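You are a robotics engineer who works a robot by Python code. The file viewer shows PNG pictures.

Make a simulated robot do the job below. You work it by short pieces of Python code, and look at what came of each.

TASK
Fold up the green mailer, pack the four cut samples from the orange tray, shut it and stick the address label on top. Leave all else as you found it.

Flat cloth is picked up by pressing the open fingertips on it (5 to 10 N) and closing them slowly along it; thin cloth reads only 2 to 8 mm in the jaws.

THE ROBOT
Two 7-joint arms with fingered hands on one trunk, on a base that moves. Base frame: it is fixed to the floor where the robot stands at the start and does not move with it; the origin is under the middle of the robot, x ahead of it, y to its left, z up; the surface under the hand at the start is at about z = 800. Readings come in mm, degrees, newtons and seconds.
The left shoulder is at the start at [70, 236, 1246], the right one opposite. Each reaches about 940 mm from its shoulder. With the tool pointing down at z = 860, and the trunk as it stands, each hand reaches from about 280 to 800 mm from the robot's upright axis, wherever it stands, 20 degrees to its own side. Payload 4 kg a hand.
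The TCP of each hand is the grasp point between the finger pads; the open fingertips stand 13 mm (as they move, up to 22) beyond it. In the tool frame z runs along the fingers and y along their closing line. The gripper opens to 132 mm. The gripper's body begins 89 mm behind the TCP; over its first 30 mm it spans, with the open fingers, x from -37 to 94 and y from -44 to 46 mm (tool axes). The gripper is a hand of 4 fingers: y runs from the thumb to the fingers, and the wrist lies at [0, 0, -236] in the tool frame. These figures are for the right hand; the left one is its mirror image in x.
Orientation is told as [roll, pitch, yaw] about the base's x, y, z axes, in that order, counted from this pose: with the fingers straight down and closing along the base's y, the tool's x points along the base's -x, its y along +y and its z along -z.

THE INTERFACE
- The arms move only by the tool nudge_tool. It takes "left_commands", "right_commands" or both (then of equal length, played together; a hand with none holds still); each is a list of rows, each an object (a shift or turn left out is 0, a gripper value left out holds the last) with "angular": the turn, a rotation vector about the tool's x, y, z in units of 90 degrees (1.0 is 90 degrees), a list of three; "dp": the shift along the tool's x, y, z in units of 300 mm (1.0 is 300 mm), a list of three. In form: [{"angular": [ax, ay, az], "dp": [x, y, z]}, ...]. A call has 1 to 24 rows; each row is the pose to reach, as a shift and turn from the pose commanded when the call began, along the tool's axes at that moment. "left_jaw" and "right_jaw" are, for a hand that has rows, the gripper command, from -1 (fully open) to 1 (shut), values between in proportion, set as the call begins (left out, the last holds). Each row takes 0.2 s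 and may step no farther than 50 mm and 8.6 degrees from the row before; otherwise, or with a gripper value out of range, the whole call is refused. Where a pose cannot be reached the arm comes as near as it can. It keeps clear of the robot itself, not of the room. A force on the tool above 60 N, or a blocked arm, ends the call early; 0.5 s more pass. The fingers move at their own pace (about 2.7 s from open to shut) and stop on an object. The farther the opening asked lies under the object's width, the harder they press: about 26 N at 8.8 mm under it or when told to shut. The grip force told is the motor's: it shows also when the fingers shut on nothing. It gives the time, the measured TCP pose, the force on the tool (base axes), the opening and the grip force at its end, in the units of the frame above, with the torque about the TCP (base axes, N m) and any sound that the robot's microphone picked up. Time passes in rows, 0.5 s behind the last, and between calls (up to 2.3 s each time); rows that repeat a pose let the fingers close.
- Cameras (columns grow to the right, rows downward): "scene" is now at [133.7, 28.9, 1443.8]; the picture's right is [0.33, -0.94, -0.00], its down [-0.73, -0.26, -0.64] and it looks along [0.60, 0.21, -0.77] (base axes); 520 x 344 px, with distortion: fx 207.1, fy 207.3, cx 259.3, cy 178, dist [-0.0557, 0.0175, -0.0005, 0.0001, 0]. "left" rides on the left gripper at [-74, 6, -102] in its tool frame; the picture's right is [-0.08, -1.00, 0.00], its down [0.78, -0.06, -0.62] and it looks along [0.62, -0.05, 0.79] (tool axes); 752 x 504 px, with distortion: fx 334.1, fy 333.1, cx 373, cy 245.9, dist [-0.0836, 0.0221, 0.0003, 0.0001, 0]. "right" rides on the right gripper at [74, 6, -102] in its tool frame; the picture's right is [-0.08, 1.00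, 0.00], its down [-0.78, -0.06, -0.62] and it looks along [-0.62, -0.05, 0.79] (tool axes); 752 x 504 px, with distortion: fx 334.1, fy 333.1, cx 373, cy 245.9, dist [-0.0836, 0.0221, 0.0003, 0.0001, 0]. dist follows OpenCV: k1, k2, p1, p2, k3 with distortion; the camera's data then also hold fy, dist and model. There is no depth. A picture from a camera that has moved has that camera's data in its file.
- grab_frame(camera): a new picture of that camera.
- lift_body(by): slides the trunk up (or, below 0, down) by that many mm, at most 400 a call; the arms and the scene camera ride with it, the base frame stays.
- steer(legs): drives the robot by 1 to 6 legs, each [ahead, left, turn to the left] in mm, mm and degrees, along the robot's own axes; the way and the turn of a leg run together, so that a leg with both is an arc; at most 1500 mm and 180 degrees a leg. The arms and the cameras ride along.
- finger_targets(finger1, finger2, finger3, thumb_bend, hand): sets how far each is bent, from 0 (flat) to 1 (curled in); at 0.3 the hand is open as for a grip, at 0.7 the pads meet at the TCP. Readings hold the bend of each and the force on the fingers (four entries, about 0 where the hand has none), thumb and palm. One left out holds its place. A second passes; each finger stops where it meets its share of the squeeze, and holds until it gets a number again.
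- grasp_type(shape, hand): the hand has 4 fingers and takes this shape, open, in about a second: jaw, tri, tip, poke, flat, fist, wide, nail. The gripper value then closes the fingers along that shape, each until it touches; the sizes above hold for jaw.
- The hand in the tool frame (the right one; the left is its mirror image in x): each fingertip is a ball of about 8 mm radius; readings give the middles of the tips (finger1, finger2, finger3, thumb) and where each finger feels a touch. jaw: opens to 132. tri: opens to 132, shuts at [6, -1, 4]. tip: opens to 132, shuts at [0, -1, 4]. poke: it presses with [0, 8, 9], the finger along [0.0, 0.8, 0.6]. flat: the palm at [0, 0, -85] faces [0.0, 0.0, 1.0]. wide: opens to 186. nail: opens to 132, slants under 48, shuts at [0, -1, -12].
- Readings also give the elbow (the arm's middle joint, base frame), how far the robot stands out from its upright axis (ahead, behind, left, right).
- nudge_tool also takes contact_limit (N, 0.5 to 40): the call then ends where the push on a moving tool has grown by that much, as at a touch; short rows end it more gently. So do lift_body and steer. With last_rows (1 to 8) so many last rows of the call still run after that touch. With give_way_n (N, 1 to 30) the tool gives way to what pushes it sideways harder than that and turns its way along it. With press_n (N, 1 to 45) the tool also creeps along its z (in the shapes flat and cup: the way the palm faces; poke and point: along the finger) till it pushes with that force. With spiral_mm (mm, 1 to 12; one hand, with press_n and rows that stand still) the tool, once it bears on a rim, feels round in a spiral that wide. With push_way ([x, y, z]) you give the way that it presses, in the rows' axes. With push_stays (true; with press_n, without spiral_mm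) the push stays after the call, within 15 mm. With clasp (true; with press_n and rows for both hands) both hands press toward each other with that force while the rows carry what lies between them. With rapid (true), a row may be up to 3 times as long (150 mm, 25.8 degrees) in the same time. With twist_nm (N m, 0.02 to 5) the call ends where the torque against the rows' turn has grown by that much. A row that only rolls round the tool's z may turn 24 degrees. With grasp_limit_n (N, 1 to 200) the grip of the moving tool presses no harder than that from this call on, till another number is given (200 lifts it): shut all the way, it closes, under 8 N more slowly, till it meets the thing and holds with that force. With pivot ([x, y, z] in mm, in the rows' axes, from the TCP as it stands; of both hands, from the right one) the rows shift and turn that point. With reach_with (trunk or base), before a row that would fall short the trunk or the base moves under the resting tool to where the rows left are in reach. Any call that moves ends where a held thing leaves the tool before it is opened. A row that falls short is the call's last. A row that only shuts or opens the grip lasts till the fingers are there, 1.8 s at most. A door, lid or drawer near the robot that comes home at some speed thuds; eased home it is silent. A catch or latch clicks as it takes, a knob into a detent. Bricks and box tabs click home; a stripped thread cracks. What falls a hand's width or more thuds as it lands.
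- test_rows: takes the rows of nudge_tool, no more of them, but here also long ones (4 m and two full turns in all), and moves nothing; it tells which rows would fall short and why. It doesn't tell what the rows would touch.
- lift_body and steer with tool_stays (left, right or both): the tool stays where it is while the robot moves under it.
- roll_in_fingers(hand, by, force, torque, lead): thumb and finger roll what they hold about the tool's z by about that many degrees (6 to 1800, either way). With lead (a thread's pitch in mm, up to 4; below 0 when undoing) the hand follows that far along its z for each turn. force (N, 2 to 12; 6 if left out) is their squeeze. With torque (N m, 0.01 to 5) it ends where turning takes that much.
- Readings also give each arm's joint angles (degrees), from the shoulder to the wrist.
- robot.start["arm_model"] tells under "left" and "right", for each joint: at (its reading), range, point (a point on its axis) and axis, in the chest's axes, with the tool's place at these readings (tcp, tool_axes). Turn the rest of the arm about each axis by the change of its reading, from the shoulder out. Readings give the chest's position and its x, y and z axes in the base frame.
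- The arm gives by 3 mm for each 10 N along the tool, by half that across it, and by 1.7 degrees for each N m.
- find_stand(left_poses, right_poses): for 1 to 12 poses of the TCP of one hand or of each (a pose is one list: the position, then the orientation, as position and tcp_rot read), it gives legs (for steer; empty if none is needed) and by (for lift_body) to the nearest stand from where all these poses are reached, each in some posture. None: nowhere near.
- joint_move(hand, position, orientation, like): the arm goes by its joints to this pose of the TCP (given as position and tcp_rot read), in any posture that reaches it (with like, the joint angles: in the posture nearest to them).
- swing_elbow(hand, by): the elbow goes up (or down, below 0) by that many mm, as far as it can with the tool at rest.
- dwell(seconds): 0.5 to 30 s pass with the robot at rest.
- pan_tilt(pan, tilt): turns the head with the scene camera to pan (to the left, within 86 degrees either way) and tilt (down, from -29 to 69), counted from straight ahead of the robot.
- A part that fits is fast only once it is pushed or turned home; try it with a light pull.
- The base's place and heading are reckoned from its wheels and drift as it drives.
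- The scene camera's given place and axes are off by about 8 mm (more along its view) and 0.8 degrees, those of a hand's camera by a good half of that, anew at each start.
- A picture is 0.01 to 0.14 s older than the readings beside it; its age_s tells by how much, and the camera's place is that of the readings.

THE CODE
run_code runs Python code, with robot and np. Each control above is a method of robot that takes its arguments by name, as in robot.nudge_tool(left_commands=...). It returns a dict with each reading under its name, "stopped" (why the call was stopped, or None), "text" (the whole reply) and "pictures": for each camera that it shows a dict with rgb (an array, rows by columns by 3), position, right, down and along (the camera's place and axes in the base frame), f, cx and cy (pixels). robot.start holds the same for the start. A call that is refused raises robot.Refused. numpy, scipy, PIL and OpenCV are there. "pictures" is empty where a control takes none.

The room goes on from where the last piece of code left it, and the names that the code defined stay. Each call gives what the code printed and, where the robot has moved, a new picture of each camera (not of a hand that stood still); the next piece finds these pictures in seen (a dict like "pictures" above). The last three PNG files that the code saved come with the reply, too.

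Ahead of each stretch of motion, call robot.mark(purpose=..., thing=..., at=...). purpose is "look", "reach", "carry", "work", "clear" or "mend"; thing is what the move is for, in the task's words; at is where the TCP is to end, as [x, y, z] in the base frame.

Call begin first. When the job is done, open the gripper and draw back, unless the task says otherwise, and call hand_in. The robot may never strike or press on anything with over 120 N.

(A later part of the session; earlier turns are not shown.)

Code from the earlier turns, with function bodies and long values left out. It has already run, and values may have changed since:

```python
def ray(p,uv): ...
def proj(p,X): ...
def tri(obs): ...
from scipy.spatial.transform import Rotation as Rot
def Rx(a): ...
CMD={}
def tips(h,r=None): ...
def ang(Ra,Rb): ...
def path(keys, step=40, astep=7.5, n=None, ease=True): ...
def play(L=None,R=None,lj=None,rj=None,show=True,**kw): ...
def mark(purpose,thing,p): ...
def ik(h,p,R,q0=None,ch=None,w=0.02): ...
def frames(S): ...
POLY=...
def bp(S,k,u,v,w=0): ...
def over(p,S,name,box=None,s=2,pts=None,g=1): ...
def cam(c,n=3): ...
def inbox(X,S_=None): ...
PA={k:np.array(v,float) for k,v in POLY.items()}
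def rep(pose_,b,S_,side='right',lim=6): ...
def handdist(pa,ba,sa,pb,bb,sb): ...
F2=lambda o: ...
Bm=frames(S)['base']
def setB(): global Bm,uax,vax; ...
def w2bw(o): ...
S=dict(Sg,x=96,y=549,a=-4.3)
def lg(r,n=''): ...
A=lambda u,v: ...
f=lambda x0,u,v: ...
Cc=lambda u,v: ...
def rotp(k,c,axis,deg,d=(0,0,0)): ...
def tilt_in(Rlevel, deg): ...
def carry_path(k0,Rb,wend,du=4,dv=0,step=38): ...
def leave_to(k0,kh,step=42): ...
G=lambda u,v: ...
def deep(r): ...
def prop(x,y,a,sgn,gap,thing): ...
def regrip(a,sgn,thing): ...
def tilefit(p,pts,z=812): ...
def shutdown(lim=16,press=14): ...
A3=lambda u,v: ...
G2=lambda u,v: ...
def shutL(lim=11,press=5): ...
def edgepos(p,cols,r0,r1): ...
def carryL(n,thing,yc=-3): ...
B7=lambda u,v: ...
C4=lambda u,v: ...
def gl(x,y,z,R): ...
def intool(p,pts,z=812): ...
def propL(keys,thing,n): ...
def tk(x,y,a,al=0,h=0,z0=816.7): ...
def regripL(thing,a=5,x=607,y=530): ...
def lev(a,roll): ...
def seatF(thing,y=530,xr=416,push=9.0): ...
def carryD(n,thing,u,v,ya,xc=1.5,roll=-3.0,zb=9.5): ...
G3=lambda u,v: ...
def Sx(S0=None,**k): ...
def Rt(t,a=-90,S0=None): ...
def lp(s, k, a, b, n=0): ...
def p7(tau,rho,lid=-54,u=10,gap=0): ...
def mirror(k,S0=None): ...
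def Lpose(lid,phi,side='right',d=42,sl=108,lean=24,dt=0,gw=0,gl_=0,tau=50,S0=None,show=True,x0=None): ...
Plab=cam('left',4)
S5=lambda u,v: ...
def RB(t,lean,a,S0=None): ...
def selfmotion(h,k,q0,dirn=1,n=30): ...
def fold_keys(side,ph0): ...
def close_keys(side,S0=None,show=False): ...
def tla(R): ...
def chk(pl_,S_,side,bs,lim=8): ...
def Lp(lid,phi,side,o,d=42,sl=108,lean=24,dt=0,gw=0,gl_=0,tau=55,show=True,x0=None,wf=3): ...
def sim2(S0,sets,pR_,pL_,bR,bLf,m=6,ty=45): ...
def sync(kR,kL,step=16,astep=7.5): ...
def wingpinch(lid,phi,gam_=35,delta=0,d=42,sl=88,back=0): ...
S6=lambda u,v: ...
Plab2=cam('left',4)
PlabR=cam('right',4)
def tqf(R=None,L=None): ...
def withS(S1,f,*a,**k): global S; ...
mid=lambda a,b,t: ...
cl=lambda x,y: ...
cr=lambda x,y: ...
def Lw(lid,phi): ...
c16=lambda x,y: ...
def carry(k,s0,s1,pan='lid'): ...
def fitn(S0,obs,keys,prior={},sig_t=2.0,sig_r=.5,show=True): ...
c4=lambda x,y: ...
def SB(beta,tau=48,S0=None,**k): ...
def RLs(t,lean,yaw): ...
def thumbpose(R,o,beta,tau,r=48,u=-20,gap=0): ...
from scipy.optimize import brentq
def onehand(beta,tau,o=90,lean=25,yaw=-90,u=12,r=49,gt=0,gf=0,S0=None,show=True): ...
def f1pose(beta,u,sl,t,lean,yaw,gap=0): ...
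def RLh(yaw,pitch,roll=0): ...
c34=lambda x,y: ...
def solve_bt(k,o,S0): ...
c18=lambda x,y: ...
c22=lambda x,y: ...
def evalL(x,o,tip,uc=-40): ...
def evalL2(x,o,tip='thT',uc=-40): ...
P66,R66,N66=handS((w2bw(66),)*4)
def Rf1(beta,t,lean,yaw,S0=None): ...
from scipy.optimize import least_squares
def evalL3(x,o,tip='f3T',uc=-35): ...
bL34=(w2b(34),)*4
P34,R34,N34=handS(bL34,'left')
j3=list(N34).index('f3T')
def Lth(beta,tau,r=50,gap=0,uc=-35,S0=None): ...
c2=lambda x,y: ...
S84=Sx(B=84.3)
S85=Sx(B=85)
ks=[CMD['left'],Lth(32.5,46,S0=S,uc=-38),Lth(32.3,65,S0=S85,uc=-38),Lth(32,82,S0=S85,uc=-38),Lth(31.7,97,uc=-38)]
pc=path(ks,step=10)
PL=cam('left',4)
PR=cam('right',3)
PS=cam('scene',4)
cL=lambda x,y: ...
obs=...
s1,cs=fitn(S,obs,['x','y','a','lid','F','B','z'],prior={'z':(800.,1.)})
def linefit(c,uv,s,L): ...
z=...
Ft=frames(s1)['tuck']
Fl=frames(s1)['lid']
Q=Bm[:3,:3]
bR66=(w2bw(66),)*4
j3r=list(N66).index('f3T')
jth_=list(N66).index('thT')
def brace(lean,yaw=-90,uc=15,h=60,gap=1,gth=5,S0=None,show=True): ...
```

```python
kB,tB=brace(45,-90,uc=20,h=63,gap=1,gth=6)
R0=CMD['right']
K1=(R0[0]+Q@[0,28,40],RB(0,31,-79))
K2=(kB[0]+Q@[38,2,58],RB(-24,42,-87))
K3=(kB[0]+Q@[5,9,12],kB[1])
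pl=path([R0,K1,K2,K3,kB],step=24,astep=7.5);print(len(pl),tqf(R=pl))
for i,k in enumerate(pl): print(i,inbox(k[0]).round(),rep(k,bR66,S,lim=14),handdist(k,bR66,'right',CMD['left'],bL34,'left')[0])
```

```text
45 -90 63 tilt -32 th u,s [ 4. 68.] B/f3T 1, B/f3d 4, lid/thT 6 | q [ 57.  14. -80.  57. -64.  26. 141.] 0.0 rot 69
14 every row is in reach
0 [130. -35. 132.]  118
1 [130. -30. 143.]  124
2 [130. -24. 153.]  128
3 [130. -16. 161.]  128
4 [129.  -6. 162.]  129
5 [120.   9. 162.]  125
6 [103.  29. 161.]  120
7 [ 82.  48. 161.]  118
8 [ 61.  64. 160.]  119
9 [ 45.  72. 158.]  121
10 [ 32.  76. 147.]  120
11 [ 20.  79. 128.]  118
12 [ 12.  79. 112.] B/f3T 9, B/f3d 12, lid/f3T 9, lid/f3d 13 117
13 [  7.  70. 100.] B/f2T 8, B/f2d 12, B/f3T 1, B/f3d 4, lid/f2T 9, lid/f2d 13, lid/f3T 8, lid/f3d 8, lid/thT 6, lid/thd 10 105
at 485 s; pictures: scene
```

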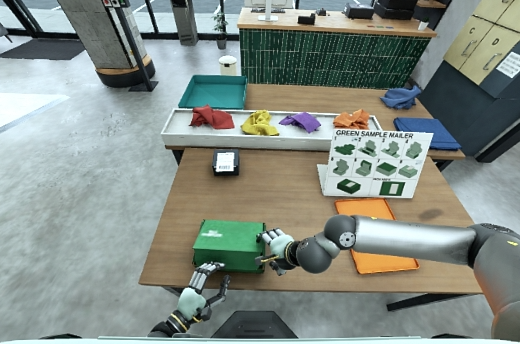

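```python
mark('mend','back wall of the mailer',kB[0])
r=play(R=pl)
PL=cam('left',4);PR=cam('right',3)
over(PL,S,'l.png',box=(200,0,650,504),s=2,g=.6);over(PR,S,'r.png',s=1.6,g=.7)
print(inbox(tips('right')).round(1))
```

```text
t 489.0 stopped: None
   left_touch [None, None, [28.4, 23.9, 13.7], None]
   right joints allow a turn about the tool's z of [40.0, -360.0]
  left [-52.  386.8 911.2] z [ 56.  80. -21.] y [-49.  53.  69.] F [ 1.3 -2.6  0.4] M [4. 1. 2.] w 33.8 g 0.1 ff [0.1, 0.0, 2.2, 0.0, 0.0, 0.0] q [-26.  51. -60. 116.  37.  13.  62.]
  right [-27.8 563.2 902. ] z [-72. -35. -60.] y [  2.  85. -53.] F [1.  0.2 1.1] M [ 1.  3. -2.] w 65.9 g 0.0 ff [0.0, 0.1, 0.0, 0.1, 0.0, 0.1] q [ 56.  15. -77.  59. -65.  23. 140.]
[[-12.  111.3  91.5]
 [  4.5 102.1  77.4]
 [ 20.6  93.   63.3]
 [  6.1  30.2 122.2]]
at 489 s; pictures: scene, right, l.png, r.png
```

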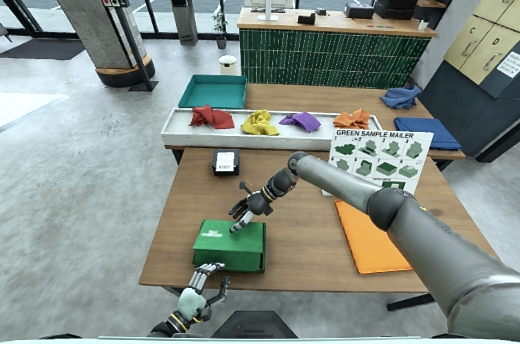

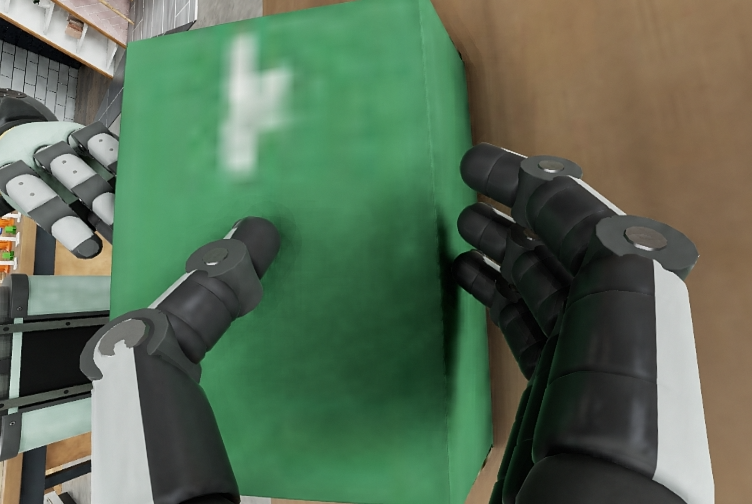

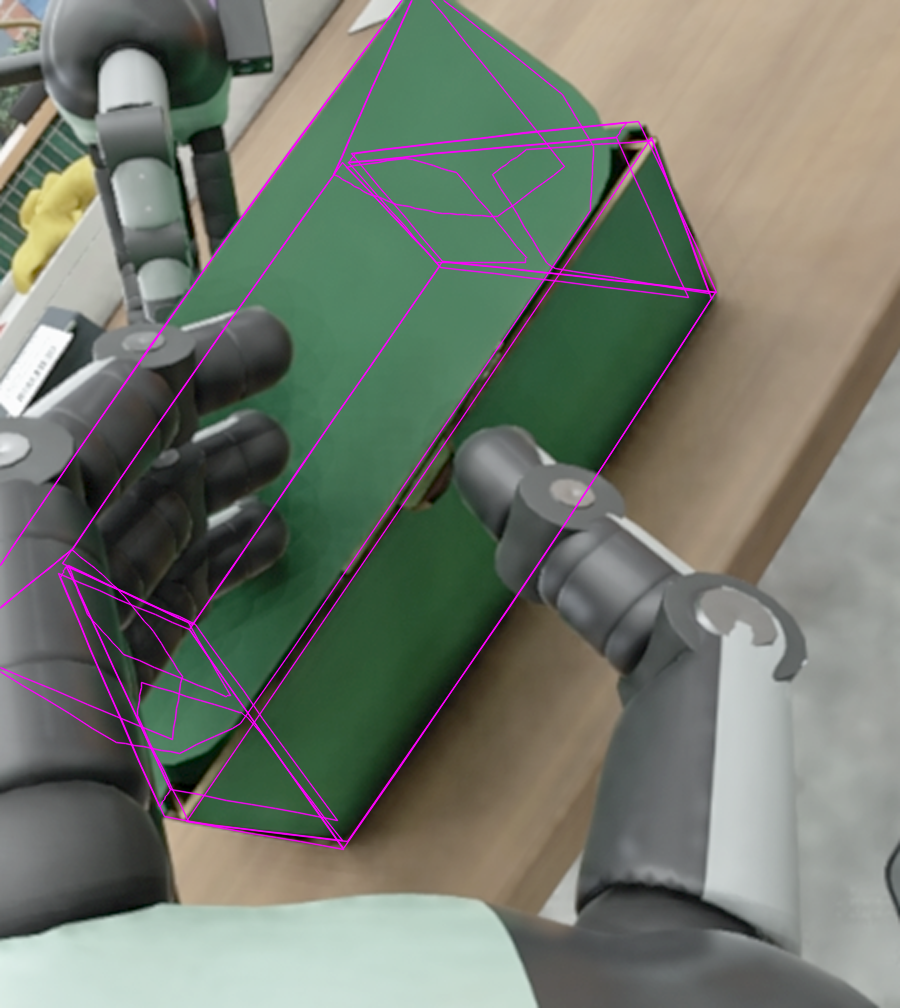

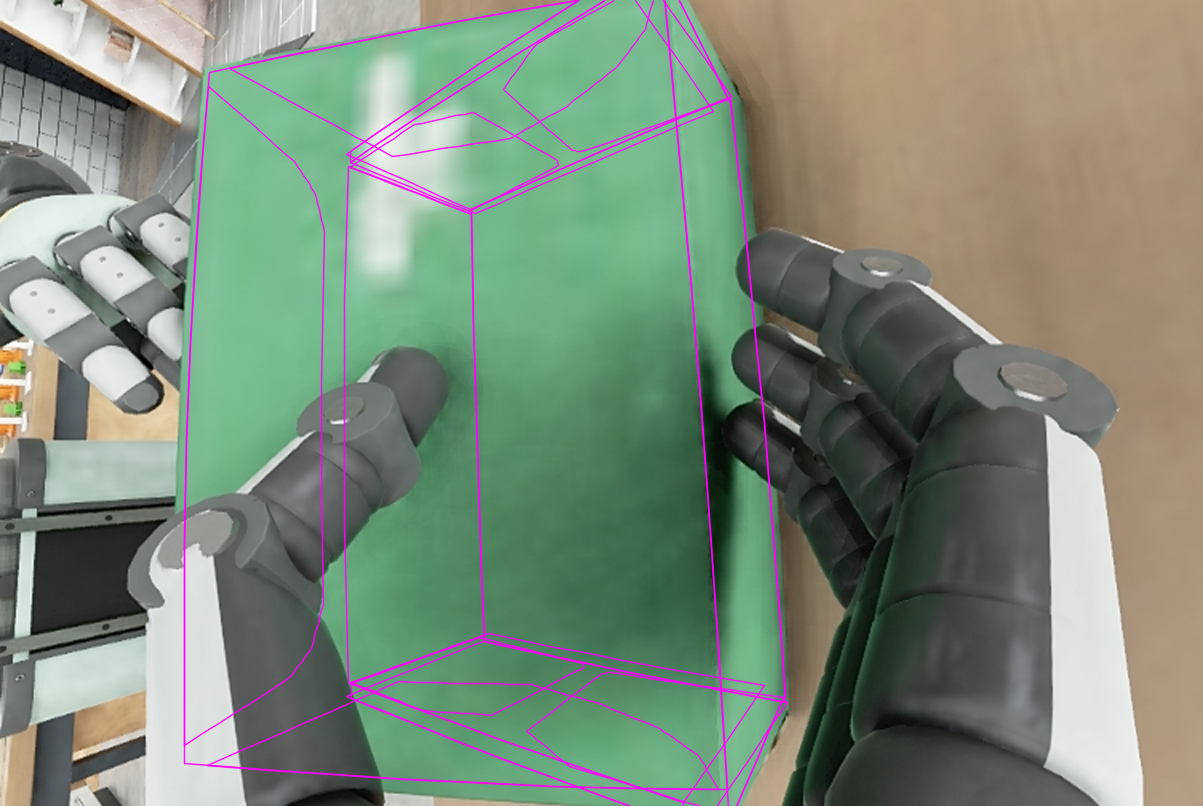

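```python
L0=CMD['left'];L1=(L0[0]+Q@[0,14,4],L0[1])
mark('work','tuck flap',L1[0])
r=play(L=path([L0,L1],n=4))
PL=cam('left',4);PR=cam('right',3);PS=cam('scene',5)
over(PL,None,'l.png',box=(230,0,600,450),s=2.4,g=.55);over(PR,S,'r.png',s=1.4,g=.7);over(PS,None,'s.png',box=(170,200,290,300),s=8,g=.6)
```

```text
t 490.2 stopped: None
   left_touch [None, None, [27.9, 23.2, 13.6], None]
   right_touch [None, None, [-25.3, 35.3, 7.6], None]
   left joints allow a turn about the tool's z of [240.0, -120.0]
  left [-52.  401.6 916.8] z [ 56.  80. -21.] y [-49.  53.  69.] F [-1.1 -3.4  0. ] M [-1.  2. 11.] w 33.3 g 0.1 ff [0.0, 0.1, 4.0, 0.0, 0.0, 0.0] q [-25.  51. -59. 117.  36.  11.  62.]
  right [-27.7 563.7 902.3] z [-72. -35. -60.] y [  2.  85. -52.] F [ 0.4  1.4 -0.5] M [ 7. -4.  2.] w 65.7 g 0.1 ff [0.0, 0.1, 1.3, 0.1, 0.0, 0.0] q [ 56.  15. -77.  59. -65.  23. 140.]
at 490 s; pictures: scene, left, l.png, r.png, s.png
```

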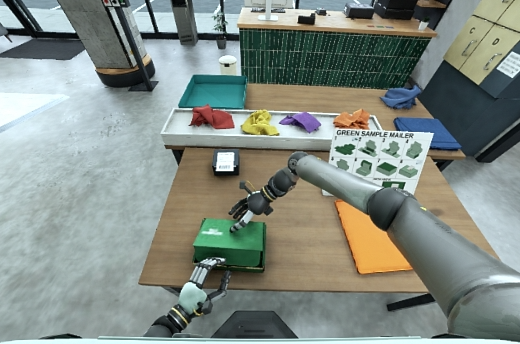

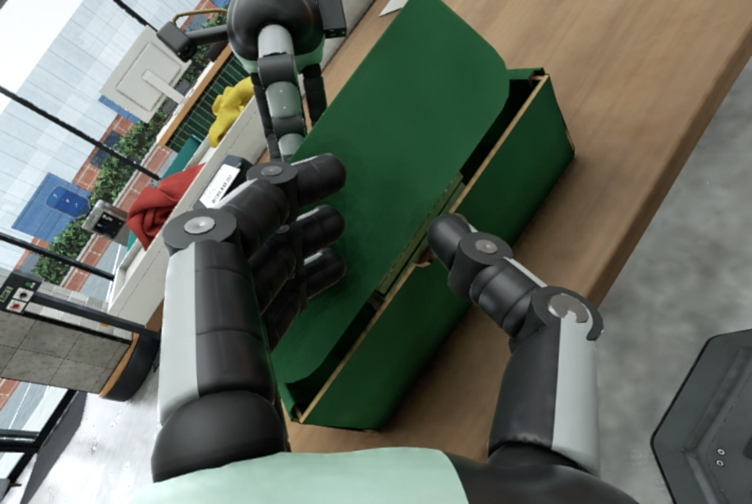

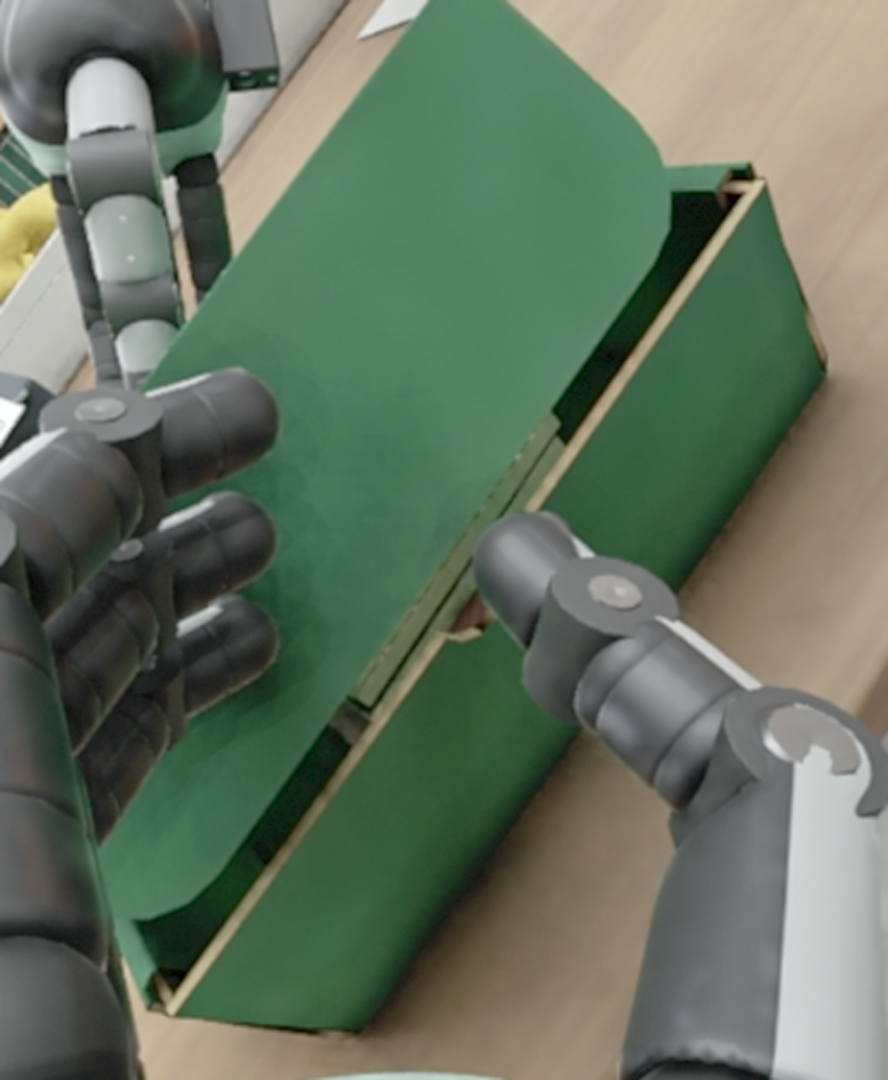

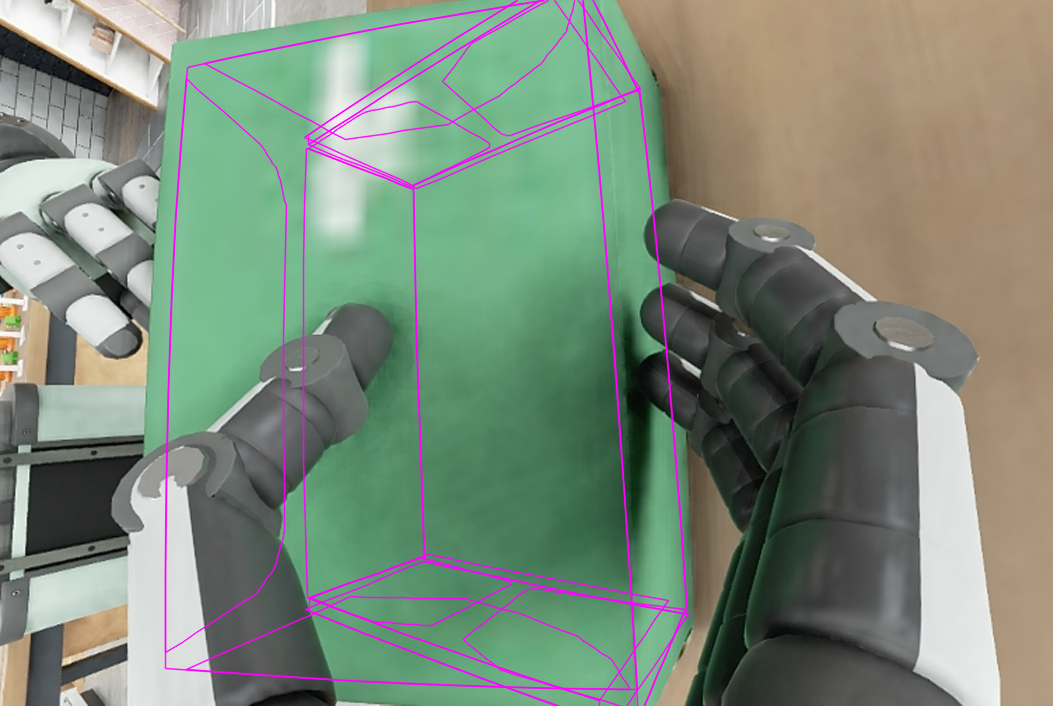

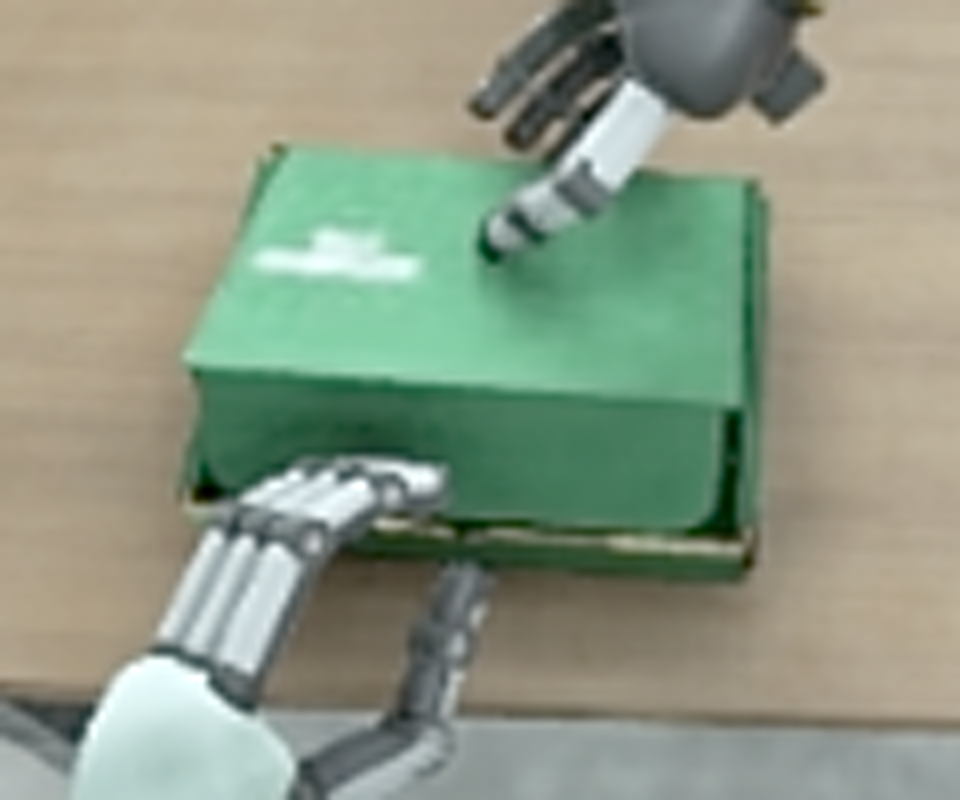

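```python
def fitl(S0,obs,lines,keys,prior={},sig_t=2.0,sig_r=.5,extra=None):
    cams=[];[cams.append(o[0]) for o in obs+lines if not any(o[0] is c for c in cams)]
    n=len(keys)
    def adj(p,x):
        R=Rot.from_rotvec(np.radians(x[3:])).as_matrix();q=dict(p);q['position']=p['position']+x[:3]
        for k in('right','down','along'): q[k]=R@np.array(p[k])
        return q
    def f(x):
        s=dict(S0);s.update(zip(keys,x[:n]));cs=[adj(c,x[n+6*i:n+6*i+6]) for i,c in enumerate(cams)];o=[]
        gc=lambda p:cs[[p is c for c in cams].index(True)]
        for p,k,m,uv in obs:
            c=gc(p);X=bp(s,k,*m);d=np.linalg.norm(X-c['position']);o+=list((proj(c,[X])[0]-uv)/np.hypot(.6,c['f']*.8/d))
        for p,k,m,uv in lines:
            c=gc(p);b=m[0] if m[0] else 304+s['TL'];A,B=bp(s,k,-80,b,m[1]),bp(s,k,80,b,m[1]);v=ray(c,[uv])[0];nn=np.cross(v,B-A);nn/=np.linalg.norm(nn)
            d=np.linalg.norm((A+B)/2-c['position']);o.append(nn@(A-c['position'])/np.hypot(.5,.4*d/c['f']))
        o+=list((x[n:].reshape(-1,6)/([sig_t]*3+[sig_r]*3)).ravel());o+=[(s[k]-v)/sg for k,(v,sg) in prior.items()]
        return np.array(o)
    z=least_squares(f,np.r_[[S0.get(k,0.) for k in keys],np.zeros(6*len(cams))]);s=dict(S0);s.update(zip(keys,[round(float(v),1) for v in z.x[:n]]))
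    print({k:s[k] for k in keys},'\nres',z.fun[:2*len(obs)].round(1),z.fun[2*len(obs):2*len(obs)+len(lines)].round(1),'\ncam',z.x[n:].round(1))
    return s,[adj(c,z.x[n+6*i:n+6*i+6]) for i,c in enumerate(cams)]
PS=cam('scene',12)
im=PS['rgb'].astype(float)
np.set_printoptions(linewidth=200)
for x in (243,247,251): print(x,[(y,)+tuple(im[y,x].round().astype(int).tolist()) for y in range(262,272)])
over(PS,None,'s.png',box=(215,240,275,280),s=18,g=.6)
```

```text
243 [(262, 30, 75, 48), (263, 30, 74, 47), (264, 34, 75, 49), (265, 46, 76, 54), (266, 12, 27, 7), (267, 64, 73, 53), (268, 28, 42, 22), (269, 15, 36, 16), (270, 17, 34, 18), (271, 17, 26, 12)]
247 [(262, 29, 75, 47), (263, 29, 74, 46), (264, 31, 73, 47), (265, 39, 72, 46), (266, 23, 40, 14), (267, 118, 125, 97), (268, 81, 90, 63), (269, 20, 36, 13), (270, 16, 36, 16), (271, 16, 28, 11)]
251 [(262, 27, 74, 46), (263, 28, 75, 47), (264, 30, 75, 47), (265, 37, 76, 49), (266, 40, 67, 39), (267, 104, 118, 89), (268, 112, 124, 96), (269, 25, 43, 18), (270, 17, 39, 17), (271, 19, 34, 16)]
at 490 s; pictures: s.png
```

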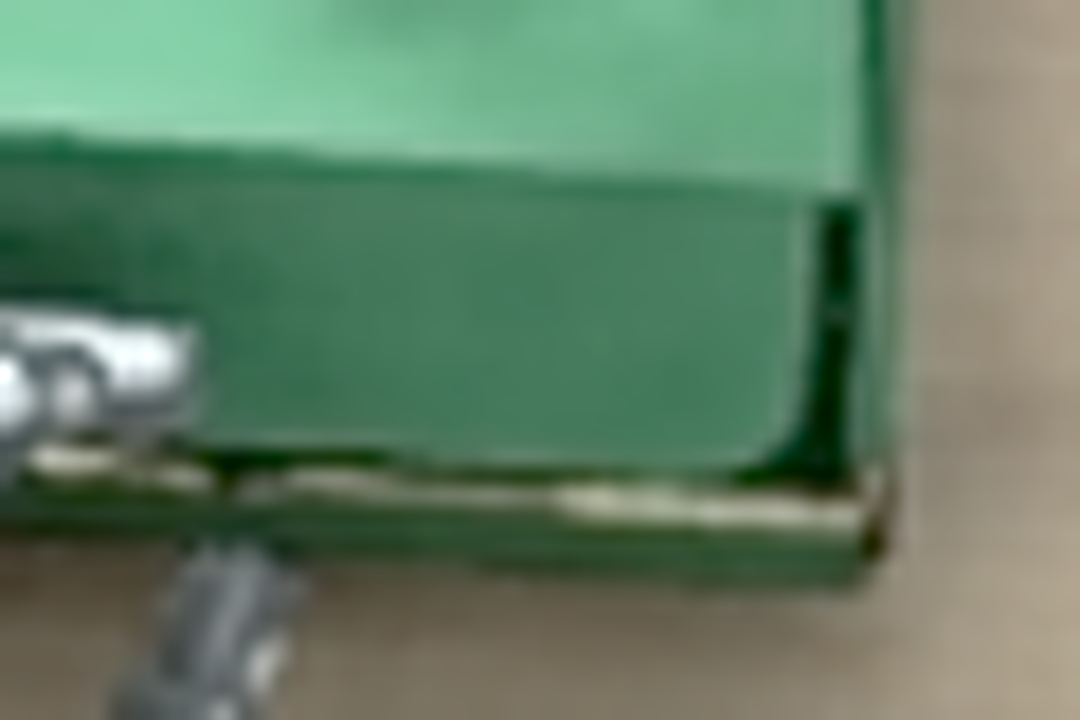

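```python
c24=lambda x,y:np.array([230+(x+.5)/2.4-.5,(y+.5)/2.4-.5]);c14=lambda x,y:np.array([(x+.5)/1.4-.5,(y+.5)/1.4-.5]);cS=lambda x,y:np.array([215+(x+.5)/18-.5,240+(y+.5)/18-.5])
obs=[(PL,'F',(116,-151,-1),c24(762,182)),(PL,'R',(119,-78,-2),c24(826,372)),(PL,'L',(-119,-78,-2),c24(357,1033)),(PL,'F',(-116,-151,-1),c24(170,1012)),
(PR,'lid',(-108,304,-2),c14(174,44)),(PR,'base',(-119,79,-2),c14(657,80)),(PR,'base',(119,79,-2),c14(690,625)),(PS,'F',(116,-151,-1),cS(868,518)),(PS,'lid',(108,304,-1),cS(858,194))]
lines=[(PL,'tuck',(0,-2),c24(555,412)),(PL,'tuck',(0,-2),c24(349,695)),(PL,'tuck',(0,-2),c24(254,826)),(PL,'F',(-151,-1),c24(556,478)),(PL,'F',(-151,-1),c24(350,760)),(PL,'tuck',(304,-2),c24(300,168)),(PL,'tuck',(304,-2),c24(200,305)),
(PR,'lid',(304,-2),c14(146,420)),(PR,'lid',(153,-1),c14(605,60)),(PR,'lid',(153,-1),c14(622,290)),
(PS,'tuck',(0,-2),np.array([247,265.7])),(PS,'F',(-151,-1),np.array([247,267.4])),(PS,'tuck',(0,-2),cS(300,450)),(PS,'F',(-151,-1),cS(330,483)),(PS,'lid',(304,-1),cS(300,152))]
s1,cs=fitl(Sx(TL=72,tuck=95),obs,lines,['x','y','a','lid','F','B','z','tuck','TL'],prior={'z':(800.,1.5),'TL':(71,2)})
print('beta',180-s1['B']-s1['lid'],'tip',inbox(bp(s1,'tuck',0,304+s1['TL'],-2),s1).round(1),'wall top inner',inbox(bp(s1,'F',0,-151,0),s1).round(1),'f3',inbox(tips('left')[2],s1).round(1),'R',inbox(tips('right'),s1).round(1))
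Ft=frames(s1)['tuck'];print(((tips('left')-Ft[:3,3])@Ft[:3,:3]).round(1));Fl=frames(s1)['lid'];print(((tips('right')-Fl[:3,3])@Fl[:3,:3]).round(1)[3])
print('scene cam',inbox(PS['position'],s1).round(),'left cam',inbox(PL['position'],s1).round())
over(cs[0],s1,'l.png',box=(230,0,600,450),s=2.2,g=.55)
```

```text
{'x': -36.7, 'y': 498.4, 'a': -3.4, 'lid': 68.0, 'F': 86.1, 'B': 83.7, 'z': 801.0, 'tuck': 92.5, 'TL': 72.1} 
res [-0.4  0.7  1.1 -2.8 -2.7  1.7  0.3 -0.9 -0.8 -1.2  0.3  2.5  1.2 -1.   0.4  0.7 -0.4 -1. ] [-0.9  0.2  0.4 -0.6  0.8  1.   0.5 -0.4 -0.2  0.7  0.2  0.4  0.2  0.4 -1. ] 
cam [ 0.4 -1.4  0.9 -0.3 -0.2 -0.1 -0.3  1.2 -3.1 -0.6 -0.2 -0.1 -0.1  0.2  0.4 -0.1  0.  -0. ]
beta 28.299999999999997 tip [  0.  -80.3  82.6] wall top inner [ -0.  -82.5  73.3] f3 [-34.9 -75.3 114.9] R [[-16.3 107.5  90.9]
 [  0.6  98.8  76.9]
 [ 17.2  91.4  61.9]
 [  4.4  26.9 121.6]]
[[ -4.3 319.7 -36. ]
 [-19.5 331.5 -24. ]
 [-34.9 344.8 -11.6]
 [  7.4 375.5 -33.4]]
[  4.4 226.9 -13.1]
scene cam [  99. -267.  780.] left cam [ -17. -205.  202.]
at 490 s; pictures: l.png
```

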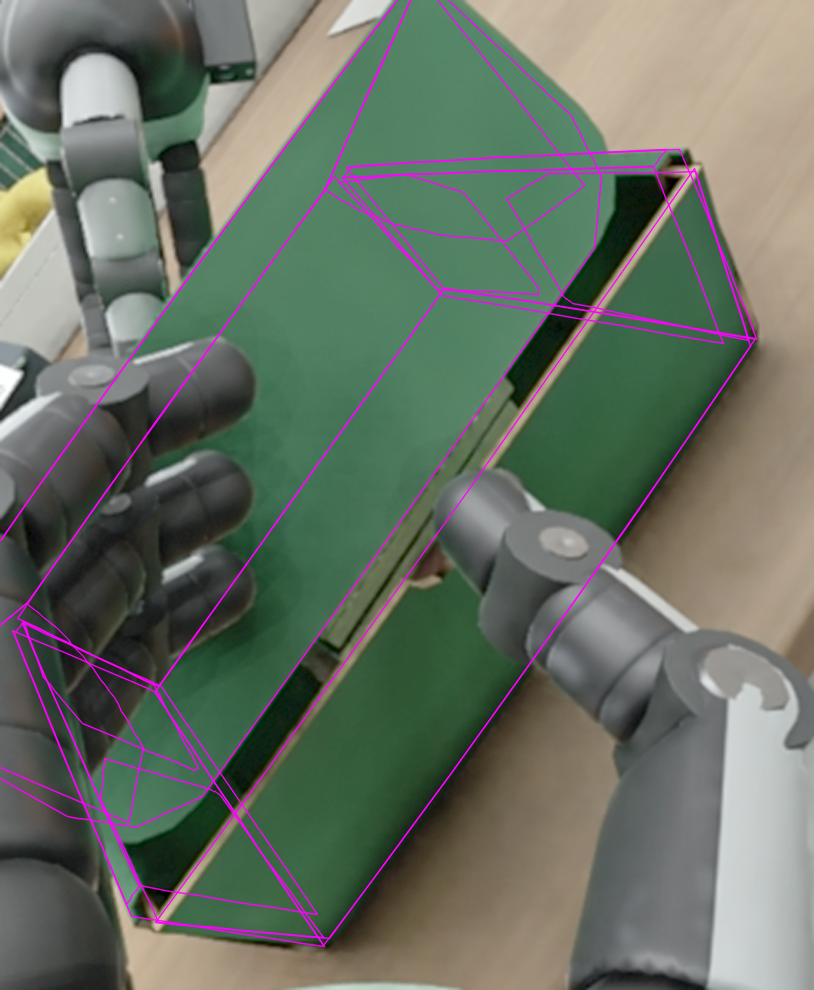

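```python
S.update(s1);setB();Q=Bm[:3,:3];BETA=180-S['B']-S['lid']
R0=CMD['right'];L0=CMD['left'];f3R=R0[0]+R0[1]@P66[j3r];dth=tips('right')[3]-(R0[0]+R0[1]@P66[jth_])
def Rroll(a): M=Q@Rx(a)@Q.T;return (f3R+M@(R0[0]-f3R),M@R0[1])
def Rbeta(be):
    F=frames(SB(be))['lid']
    def g(a): k=Rroll(a);L=(k[0]+k[1]@P66[jth_]+dth-F[:3,3])@F[:3,:3];return -(L[2]+2)-9
    return brentq(g,-10,45)
print(dth.round(1),[round(Rbeta(b),1) for b in (28.3,27.5,25.7,22,10,0)])
kL=[L0]+[(L0[0]+Q@[0,dv,dw],L0[1]) for dv,dw in ((3.2,-2.5),(3.2,-9),(1.0,-18))]
kR=[R0]+[Rroll(Rbeta(b)) for b in (27.7,25.7,22)]
for k,kr_,b in zip(kL[1:],kR[1:],(27.7,25.7,22)): print(rep(k,bL34,SB(b,97),'left',lim=8),'|',rep(kr_,bR66,SB(b,97),lim=6))
plR,plL=sync(kR,kL,step=3.5,astep=1.5);print(len(plR))
mark('work','tuck flap',kL[-1][0])
r=play(L=plL,R=plR)
PL=cam('left',4);PS=cam('scene',8)
over(PL,None,'l.png',box=(230,0,600,450),s=2.4,g=.55);over(PS,None,'s.png',box=(170,200,290,300),s=8,g=.6)
```

```text
[ 2.  -1.   2.1] [1.4, 2.1, 3.7, 7.0, 17.8, 27.1]
tuck/f3T 1, tuck/f3d 4 | B/f2T 3, B/f3T -3, B/f3d 0, lid/f2T 4, lid/f3d 6, lid/thT -1, lid/thd 3
tuck/f3T -1, tuck/f3d 2 | B/f2T 3, B/f3T -3, B/f3d 0, lid/f2T 3, lid/f3d 5, lid/thT -1, lid/thd 3
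tuck/f3T 0, tuck/f3d 3 | B/f2T 2, B/f2d 6, B/f3T -3, B/f3d 0, lid/f2T 2, lid/f3d 5, lid/thT -1, lid/thd 3
6
t 491.9 stopped: None
   left_touch [None, None, [28.0, 24.0, 13.8], None]
   right_touch [None, None, [-25.0, 33.5, 6.3], [-6.5, -48.5, 12.7]]
   left joints allow a turn about the tool's z of [240.0, -120.0]
   right joints allow a turn about the tool's z of [40.0, -360.0]
  left [-51.9 401.5 898.4] z [ 56.  80. -21.] y [-49.  53.  69.] F [ 0.2 -4.6  1.1] M [-1. -2.  4.] w 34.0 g 0.1 ff [0.0, 0.0, 3.9, 0.0, 0.0, 0.1] q [-24.  50. -59. 113.  35.  13.  63.]
  right [-27.6 561.7 899.2] z [-72. -27. -64.] y [  3.  91. -42.] F [0.5 2.9 3. ] M [-11.   4.  -1.] w 66.0 g 0.0 ff [0.0, 0.0, 0.8, 0.1, 2.8, 0.0] q [ 54.  20. -77.  69. -59.  17. 142.]
at 492 s; pictures: scene, right, left, l.png, s.png
```

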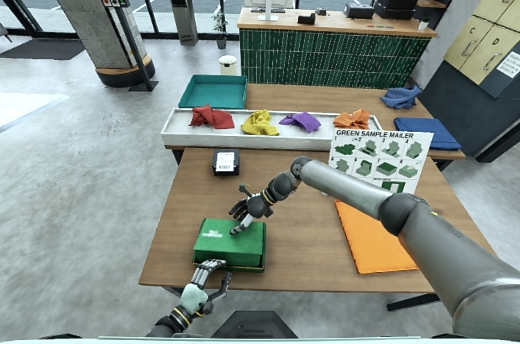

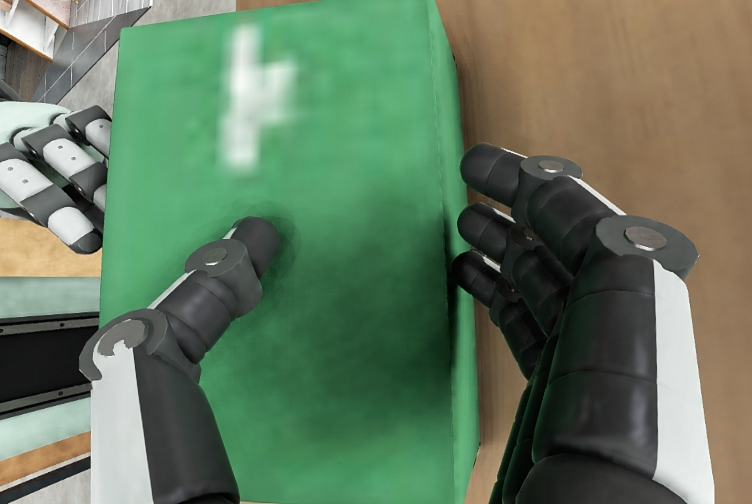

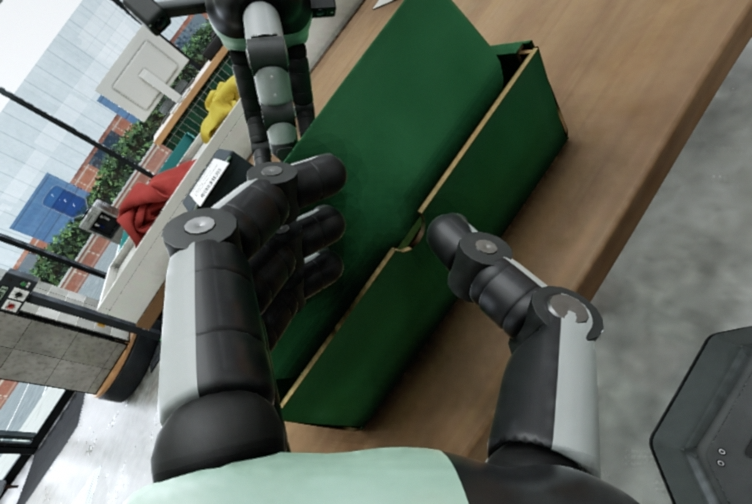

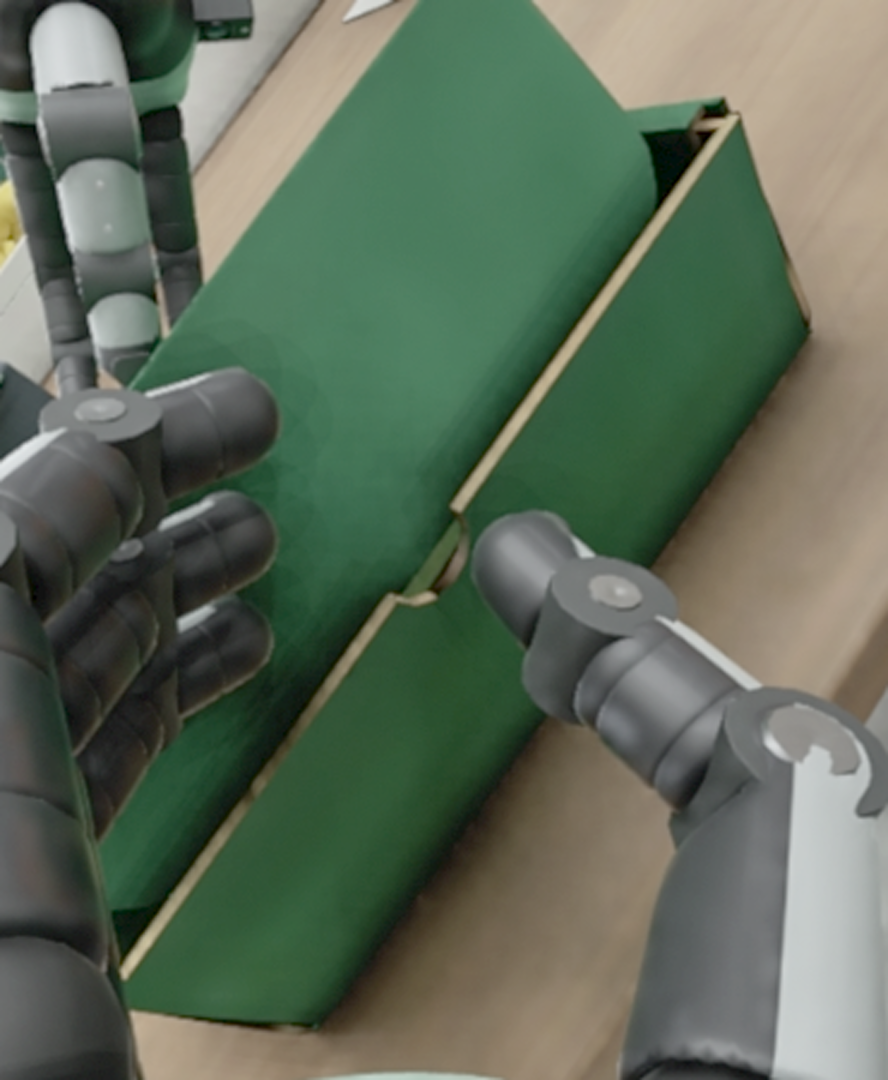

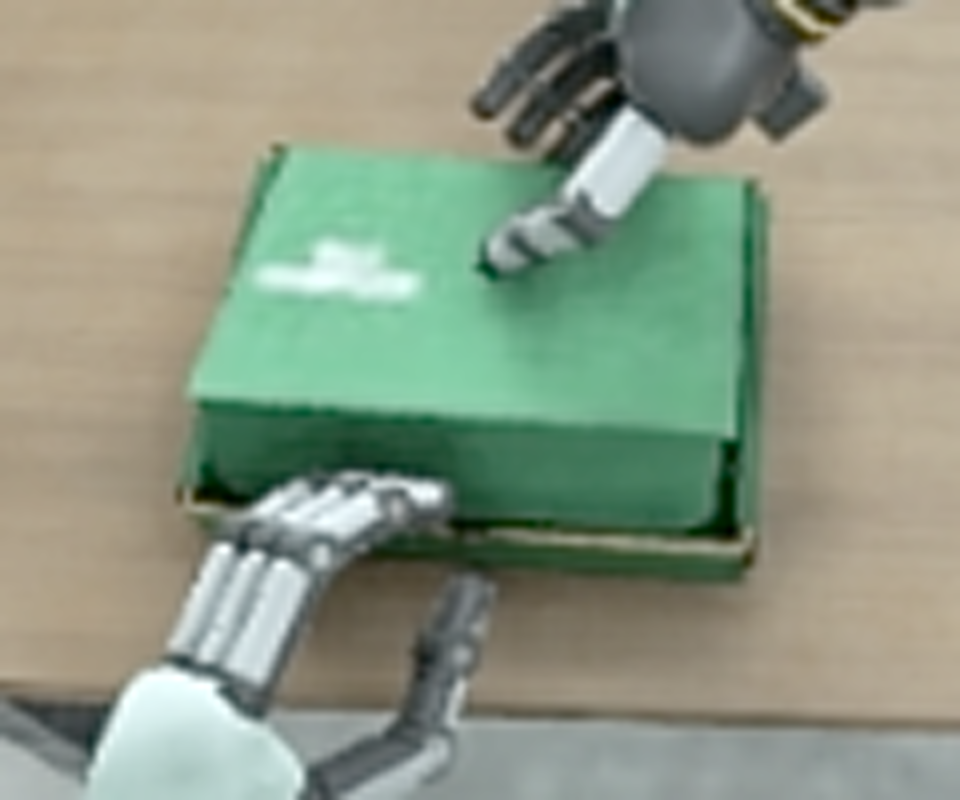

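```python
PS2=PS
guess=np.array([-110,900,880.])
for nm,p in(('a',Plab),('b',Plab2),('c',PlabR)):
    uv=proj(p,[guess])[0];print(nm,p['position'].round(),uv.round())
    x0=int(np.clip(uv[0]-100,0,752-200));y0=int(np.clip(uv[1]-100,0,504-200));print(x0,y0)
    over(p,None,nm+'.png',box=(x0,y0,x0+200,y0+200),s=5,g=.8)
```

```text
a [ -38.  652. 1141.] [402. 407.]
302 304
b [-145.  544. 1138.] [ 31. 135.]
0 35
c [ 192.  545. 1112.] [723. 129.]
552 29
at 492 s; pictures: a.png, b.png, c.png
```

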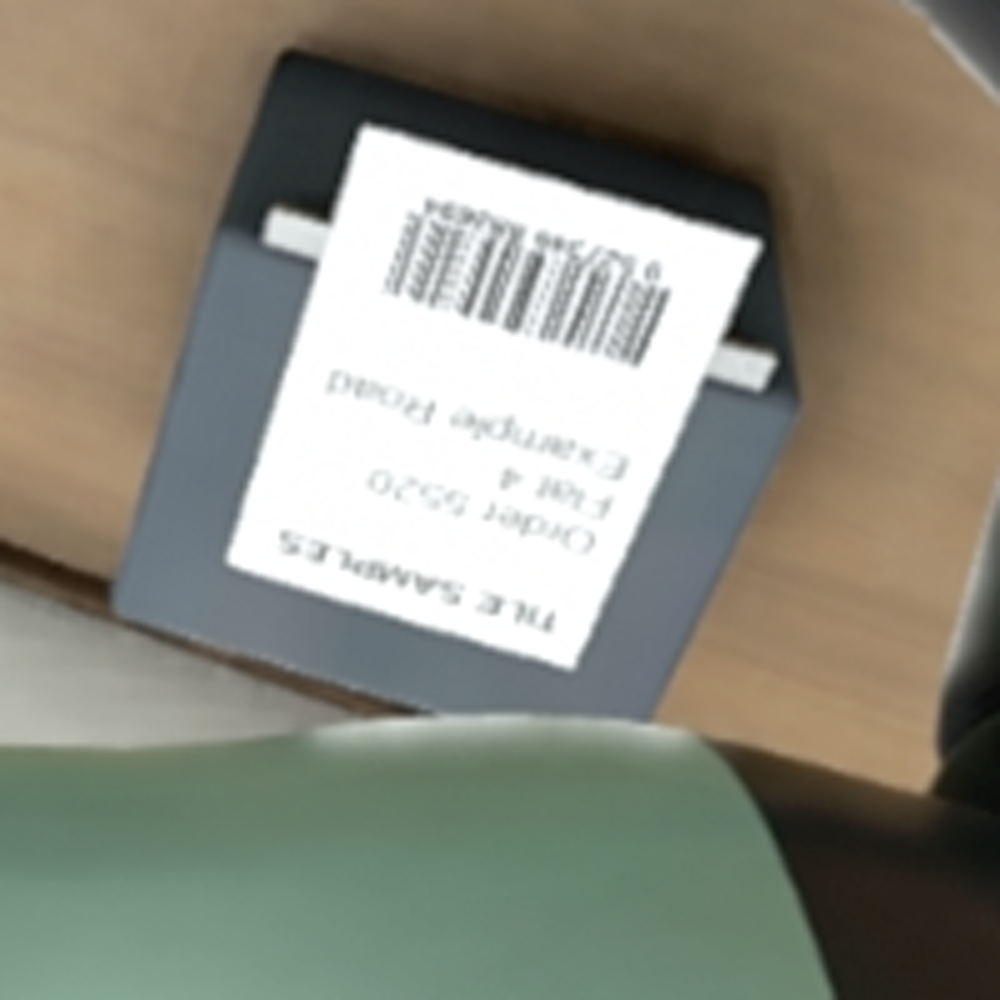

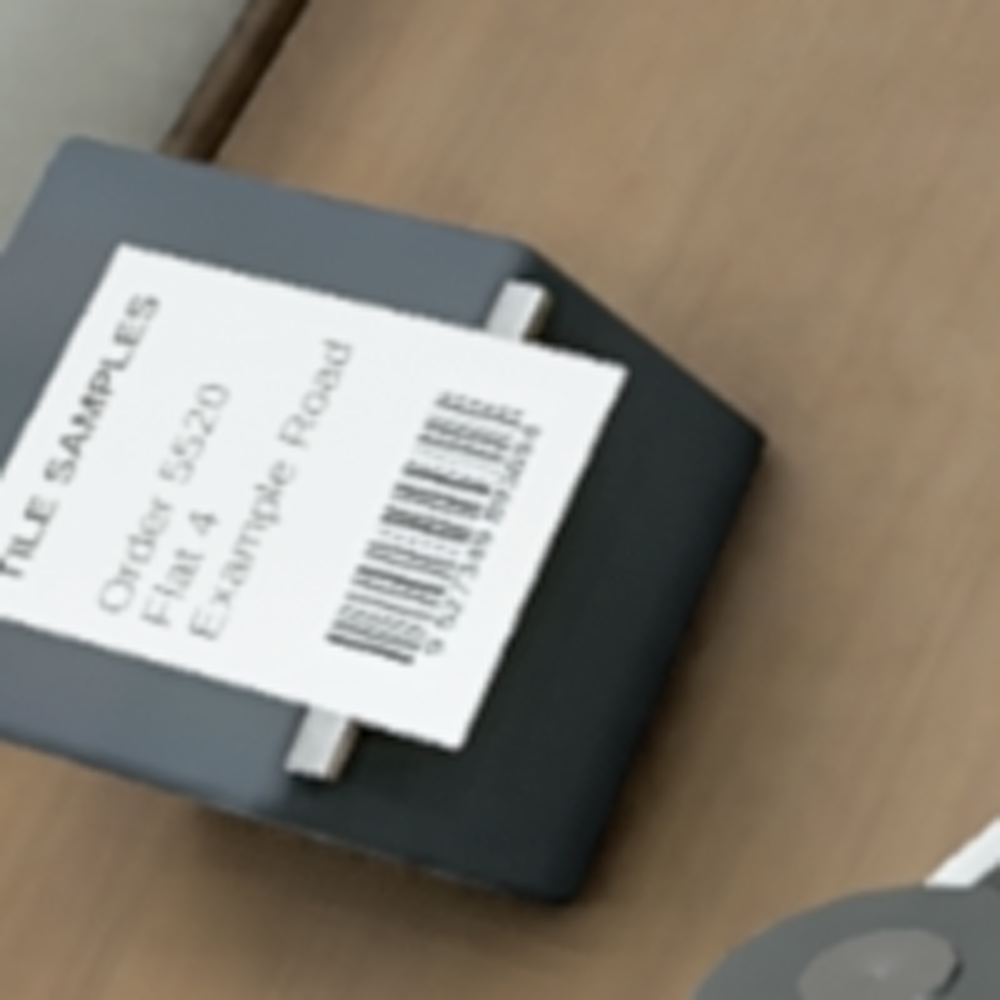

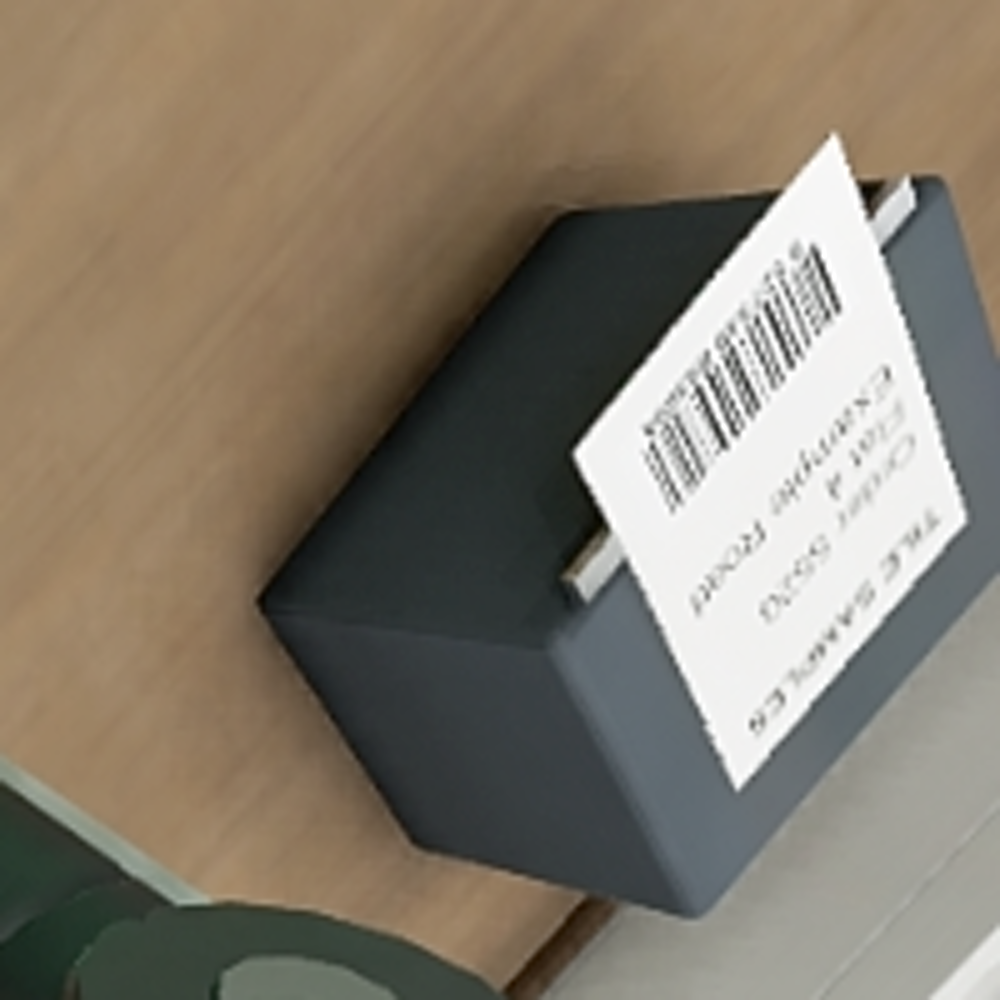

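```python
A=lambda x,y:(Plab,np.array([302+(x+.5)/5-.5,304+(y+.5)/5-.5]));Bb=lambda x,y:(Plab2,np.array([(x+.5)/5-.5,35+(y+.5)/5-.5]));C=lambda x,y:(PlabR,np.array([552+(x+.5)/5-.5,29+(y+.5)/5-.5]))
LB={}
for n,o in dict(nearL=[A(765,242),Bb(461,752),C(835,131)],nearR=[A(362,123),Bb(630,367),C(572,456)],farR=[A(225,563),Bb(122,243),C(738,792)],farL=[A(576,670),C(969,521)],
   barL=[A(779,357),Bb(333,781),C(908,178)],barR=[A(270,208),Bb(547,290),C(573,578)],botR=[A(283,55),Bb(766,438),C(258,601)],botL=[A(762,188),Bb(570,903),C(562,213)],topR=[A(222,232),Bb(522,243),C(552,645)],topL=[A(800,402),C(943,178)],backR=[A(110,610),Bb(70,138),C(693,917)]).items():
    X,e=tri(o);LB[n]=X;print(n,X.round(1),e)
print(np.linalg.norm(LB['nearL']-LB['nearR']),np.linalg.norm(LB['farR']-LB['nearR']))
over(PS,None,'s.png',box=(195,135,255,190),s=14,pts=np.array(list(LB.values())))
```

```text
nearL [-134.   822.6  875.1] [0.6, 0.5, 0.9]
nearR [-56.1 826.4 875.4] [0.6, 0.6, 0.9]
farR [-62.1 941.4 876.7] [0.9, 0.7, 1.1]
farL [-138.1  936.3  878.2] [0.9, 0.9]
barL [-146.6  846.3  874.8] [0.6, 1.3, 1.8]
barR [-45.8 851.1 875.2] [0.9, 0.8, 0.7]
botR [-38.4 863.  801.6] [0.9, 0.8, 0.5]
botL [-154.2  854.9  803.3] [1.3, 0.9, 0.6]
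topR [-37.9 862.6 873.2] [0.9, 0.4, 0.6]
topL [-153.   853.4  876.7] [0.8, 0.8]
backR [-43.1 969.2 873.3] [1.3, 0.9, 0.5]
77.98484492946488 115.20576027369648
at 492 s; pictures: s.png
```

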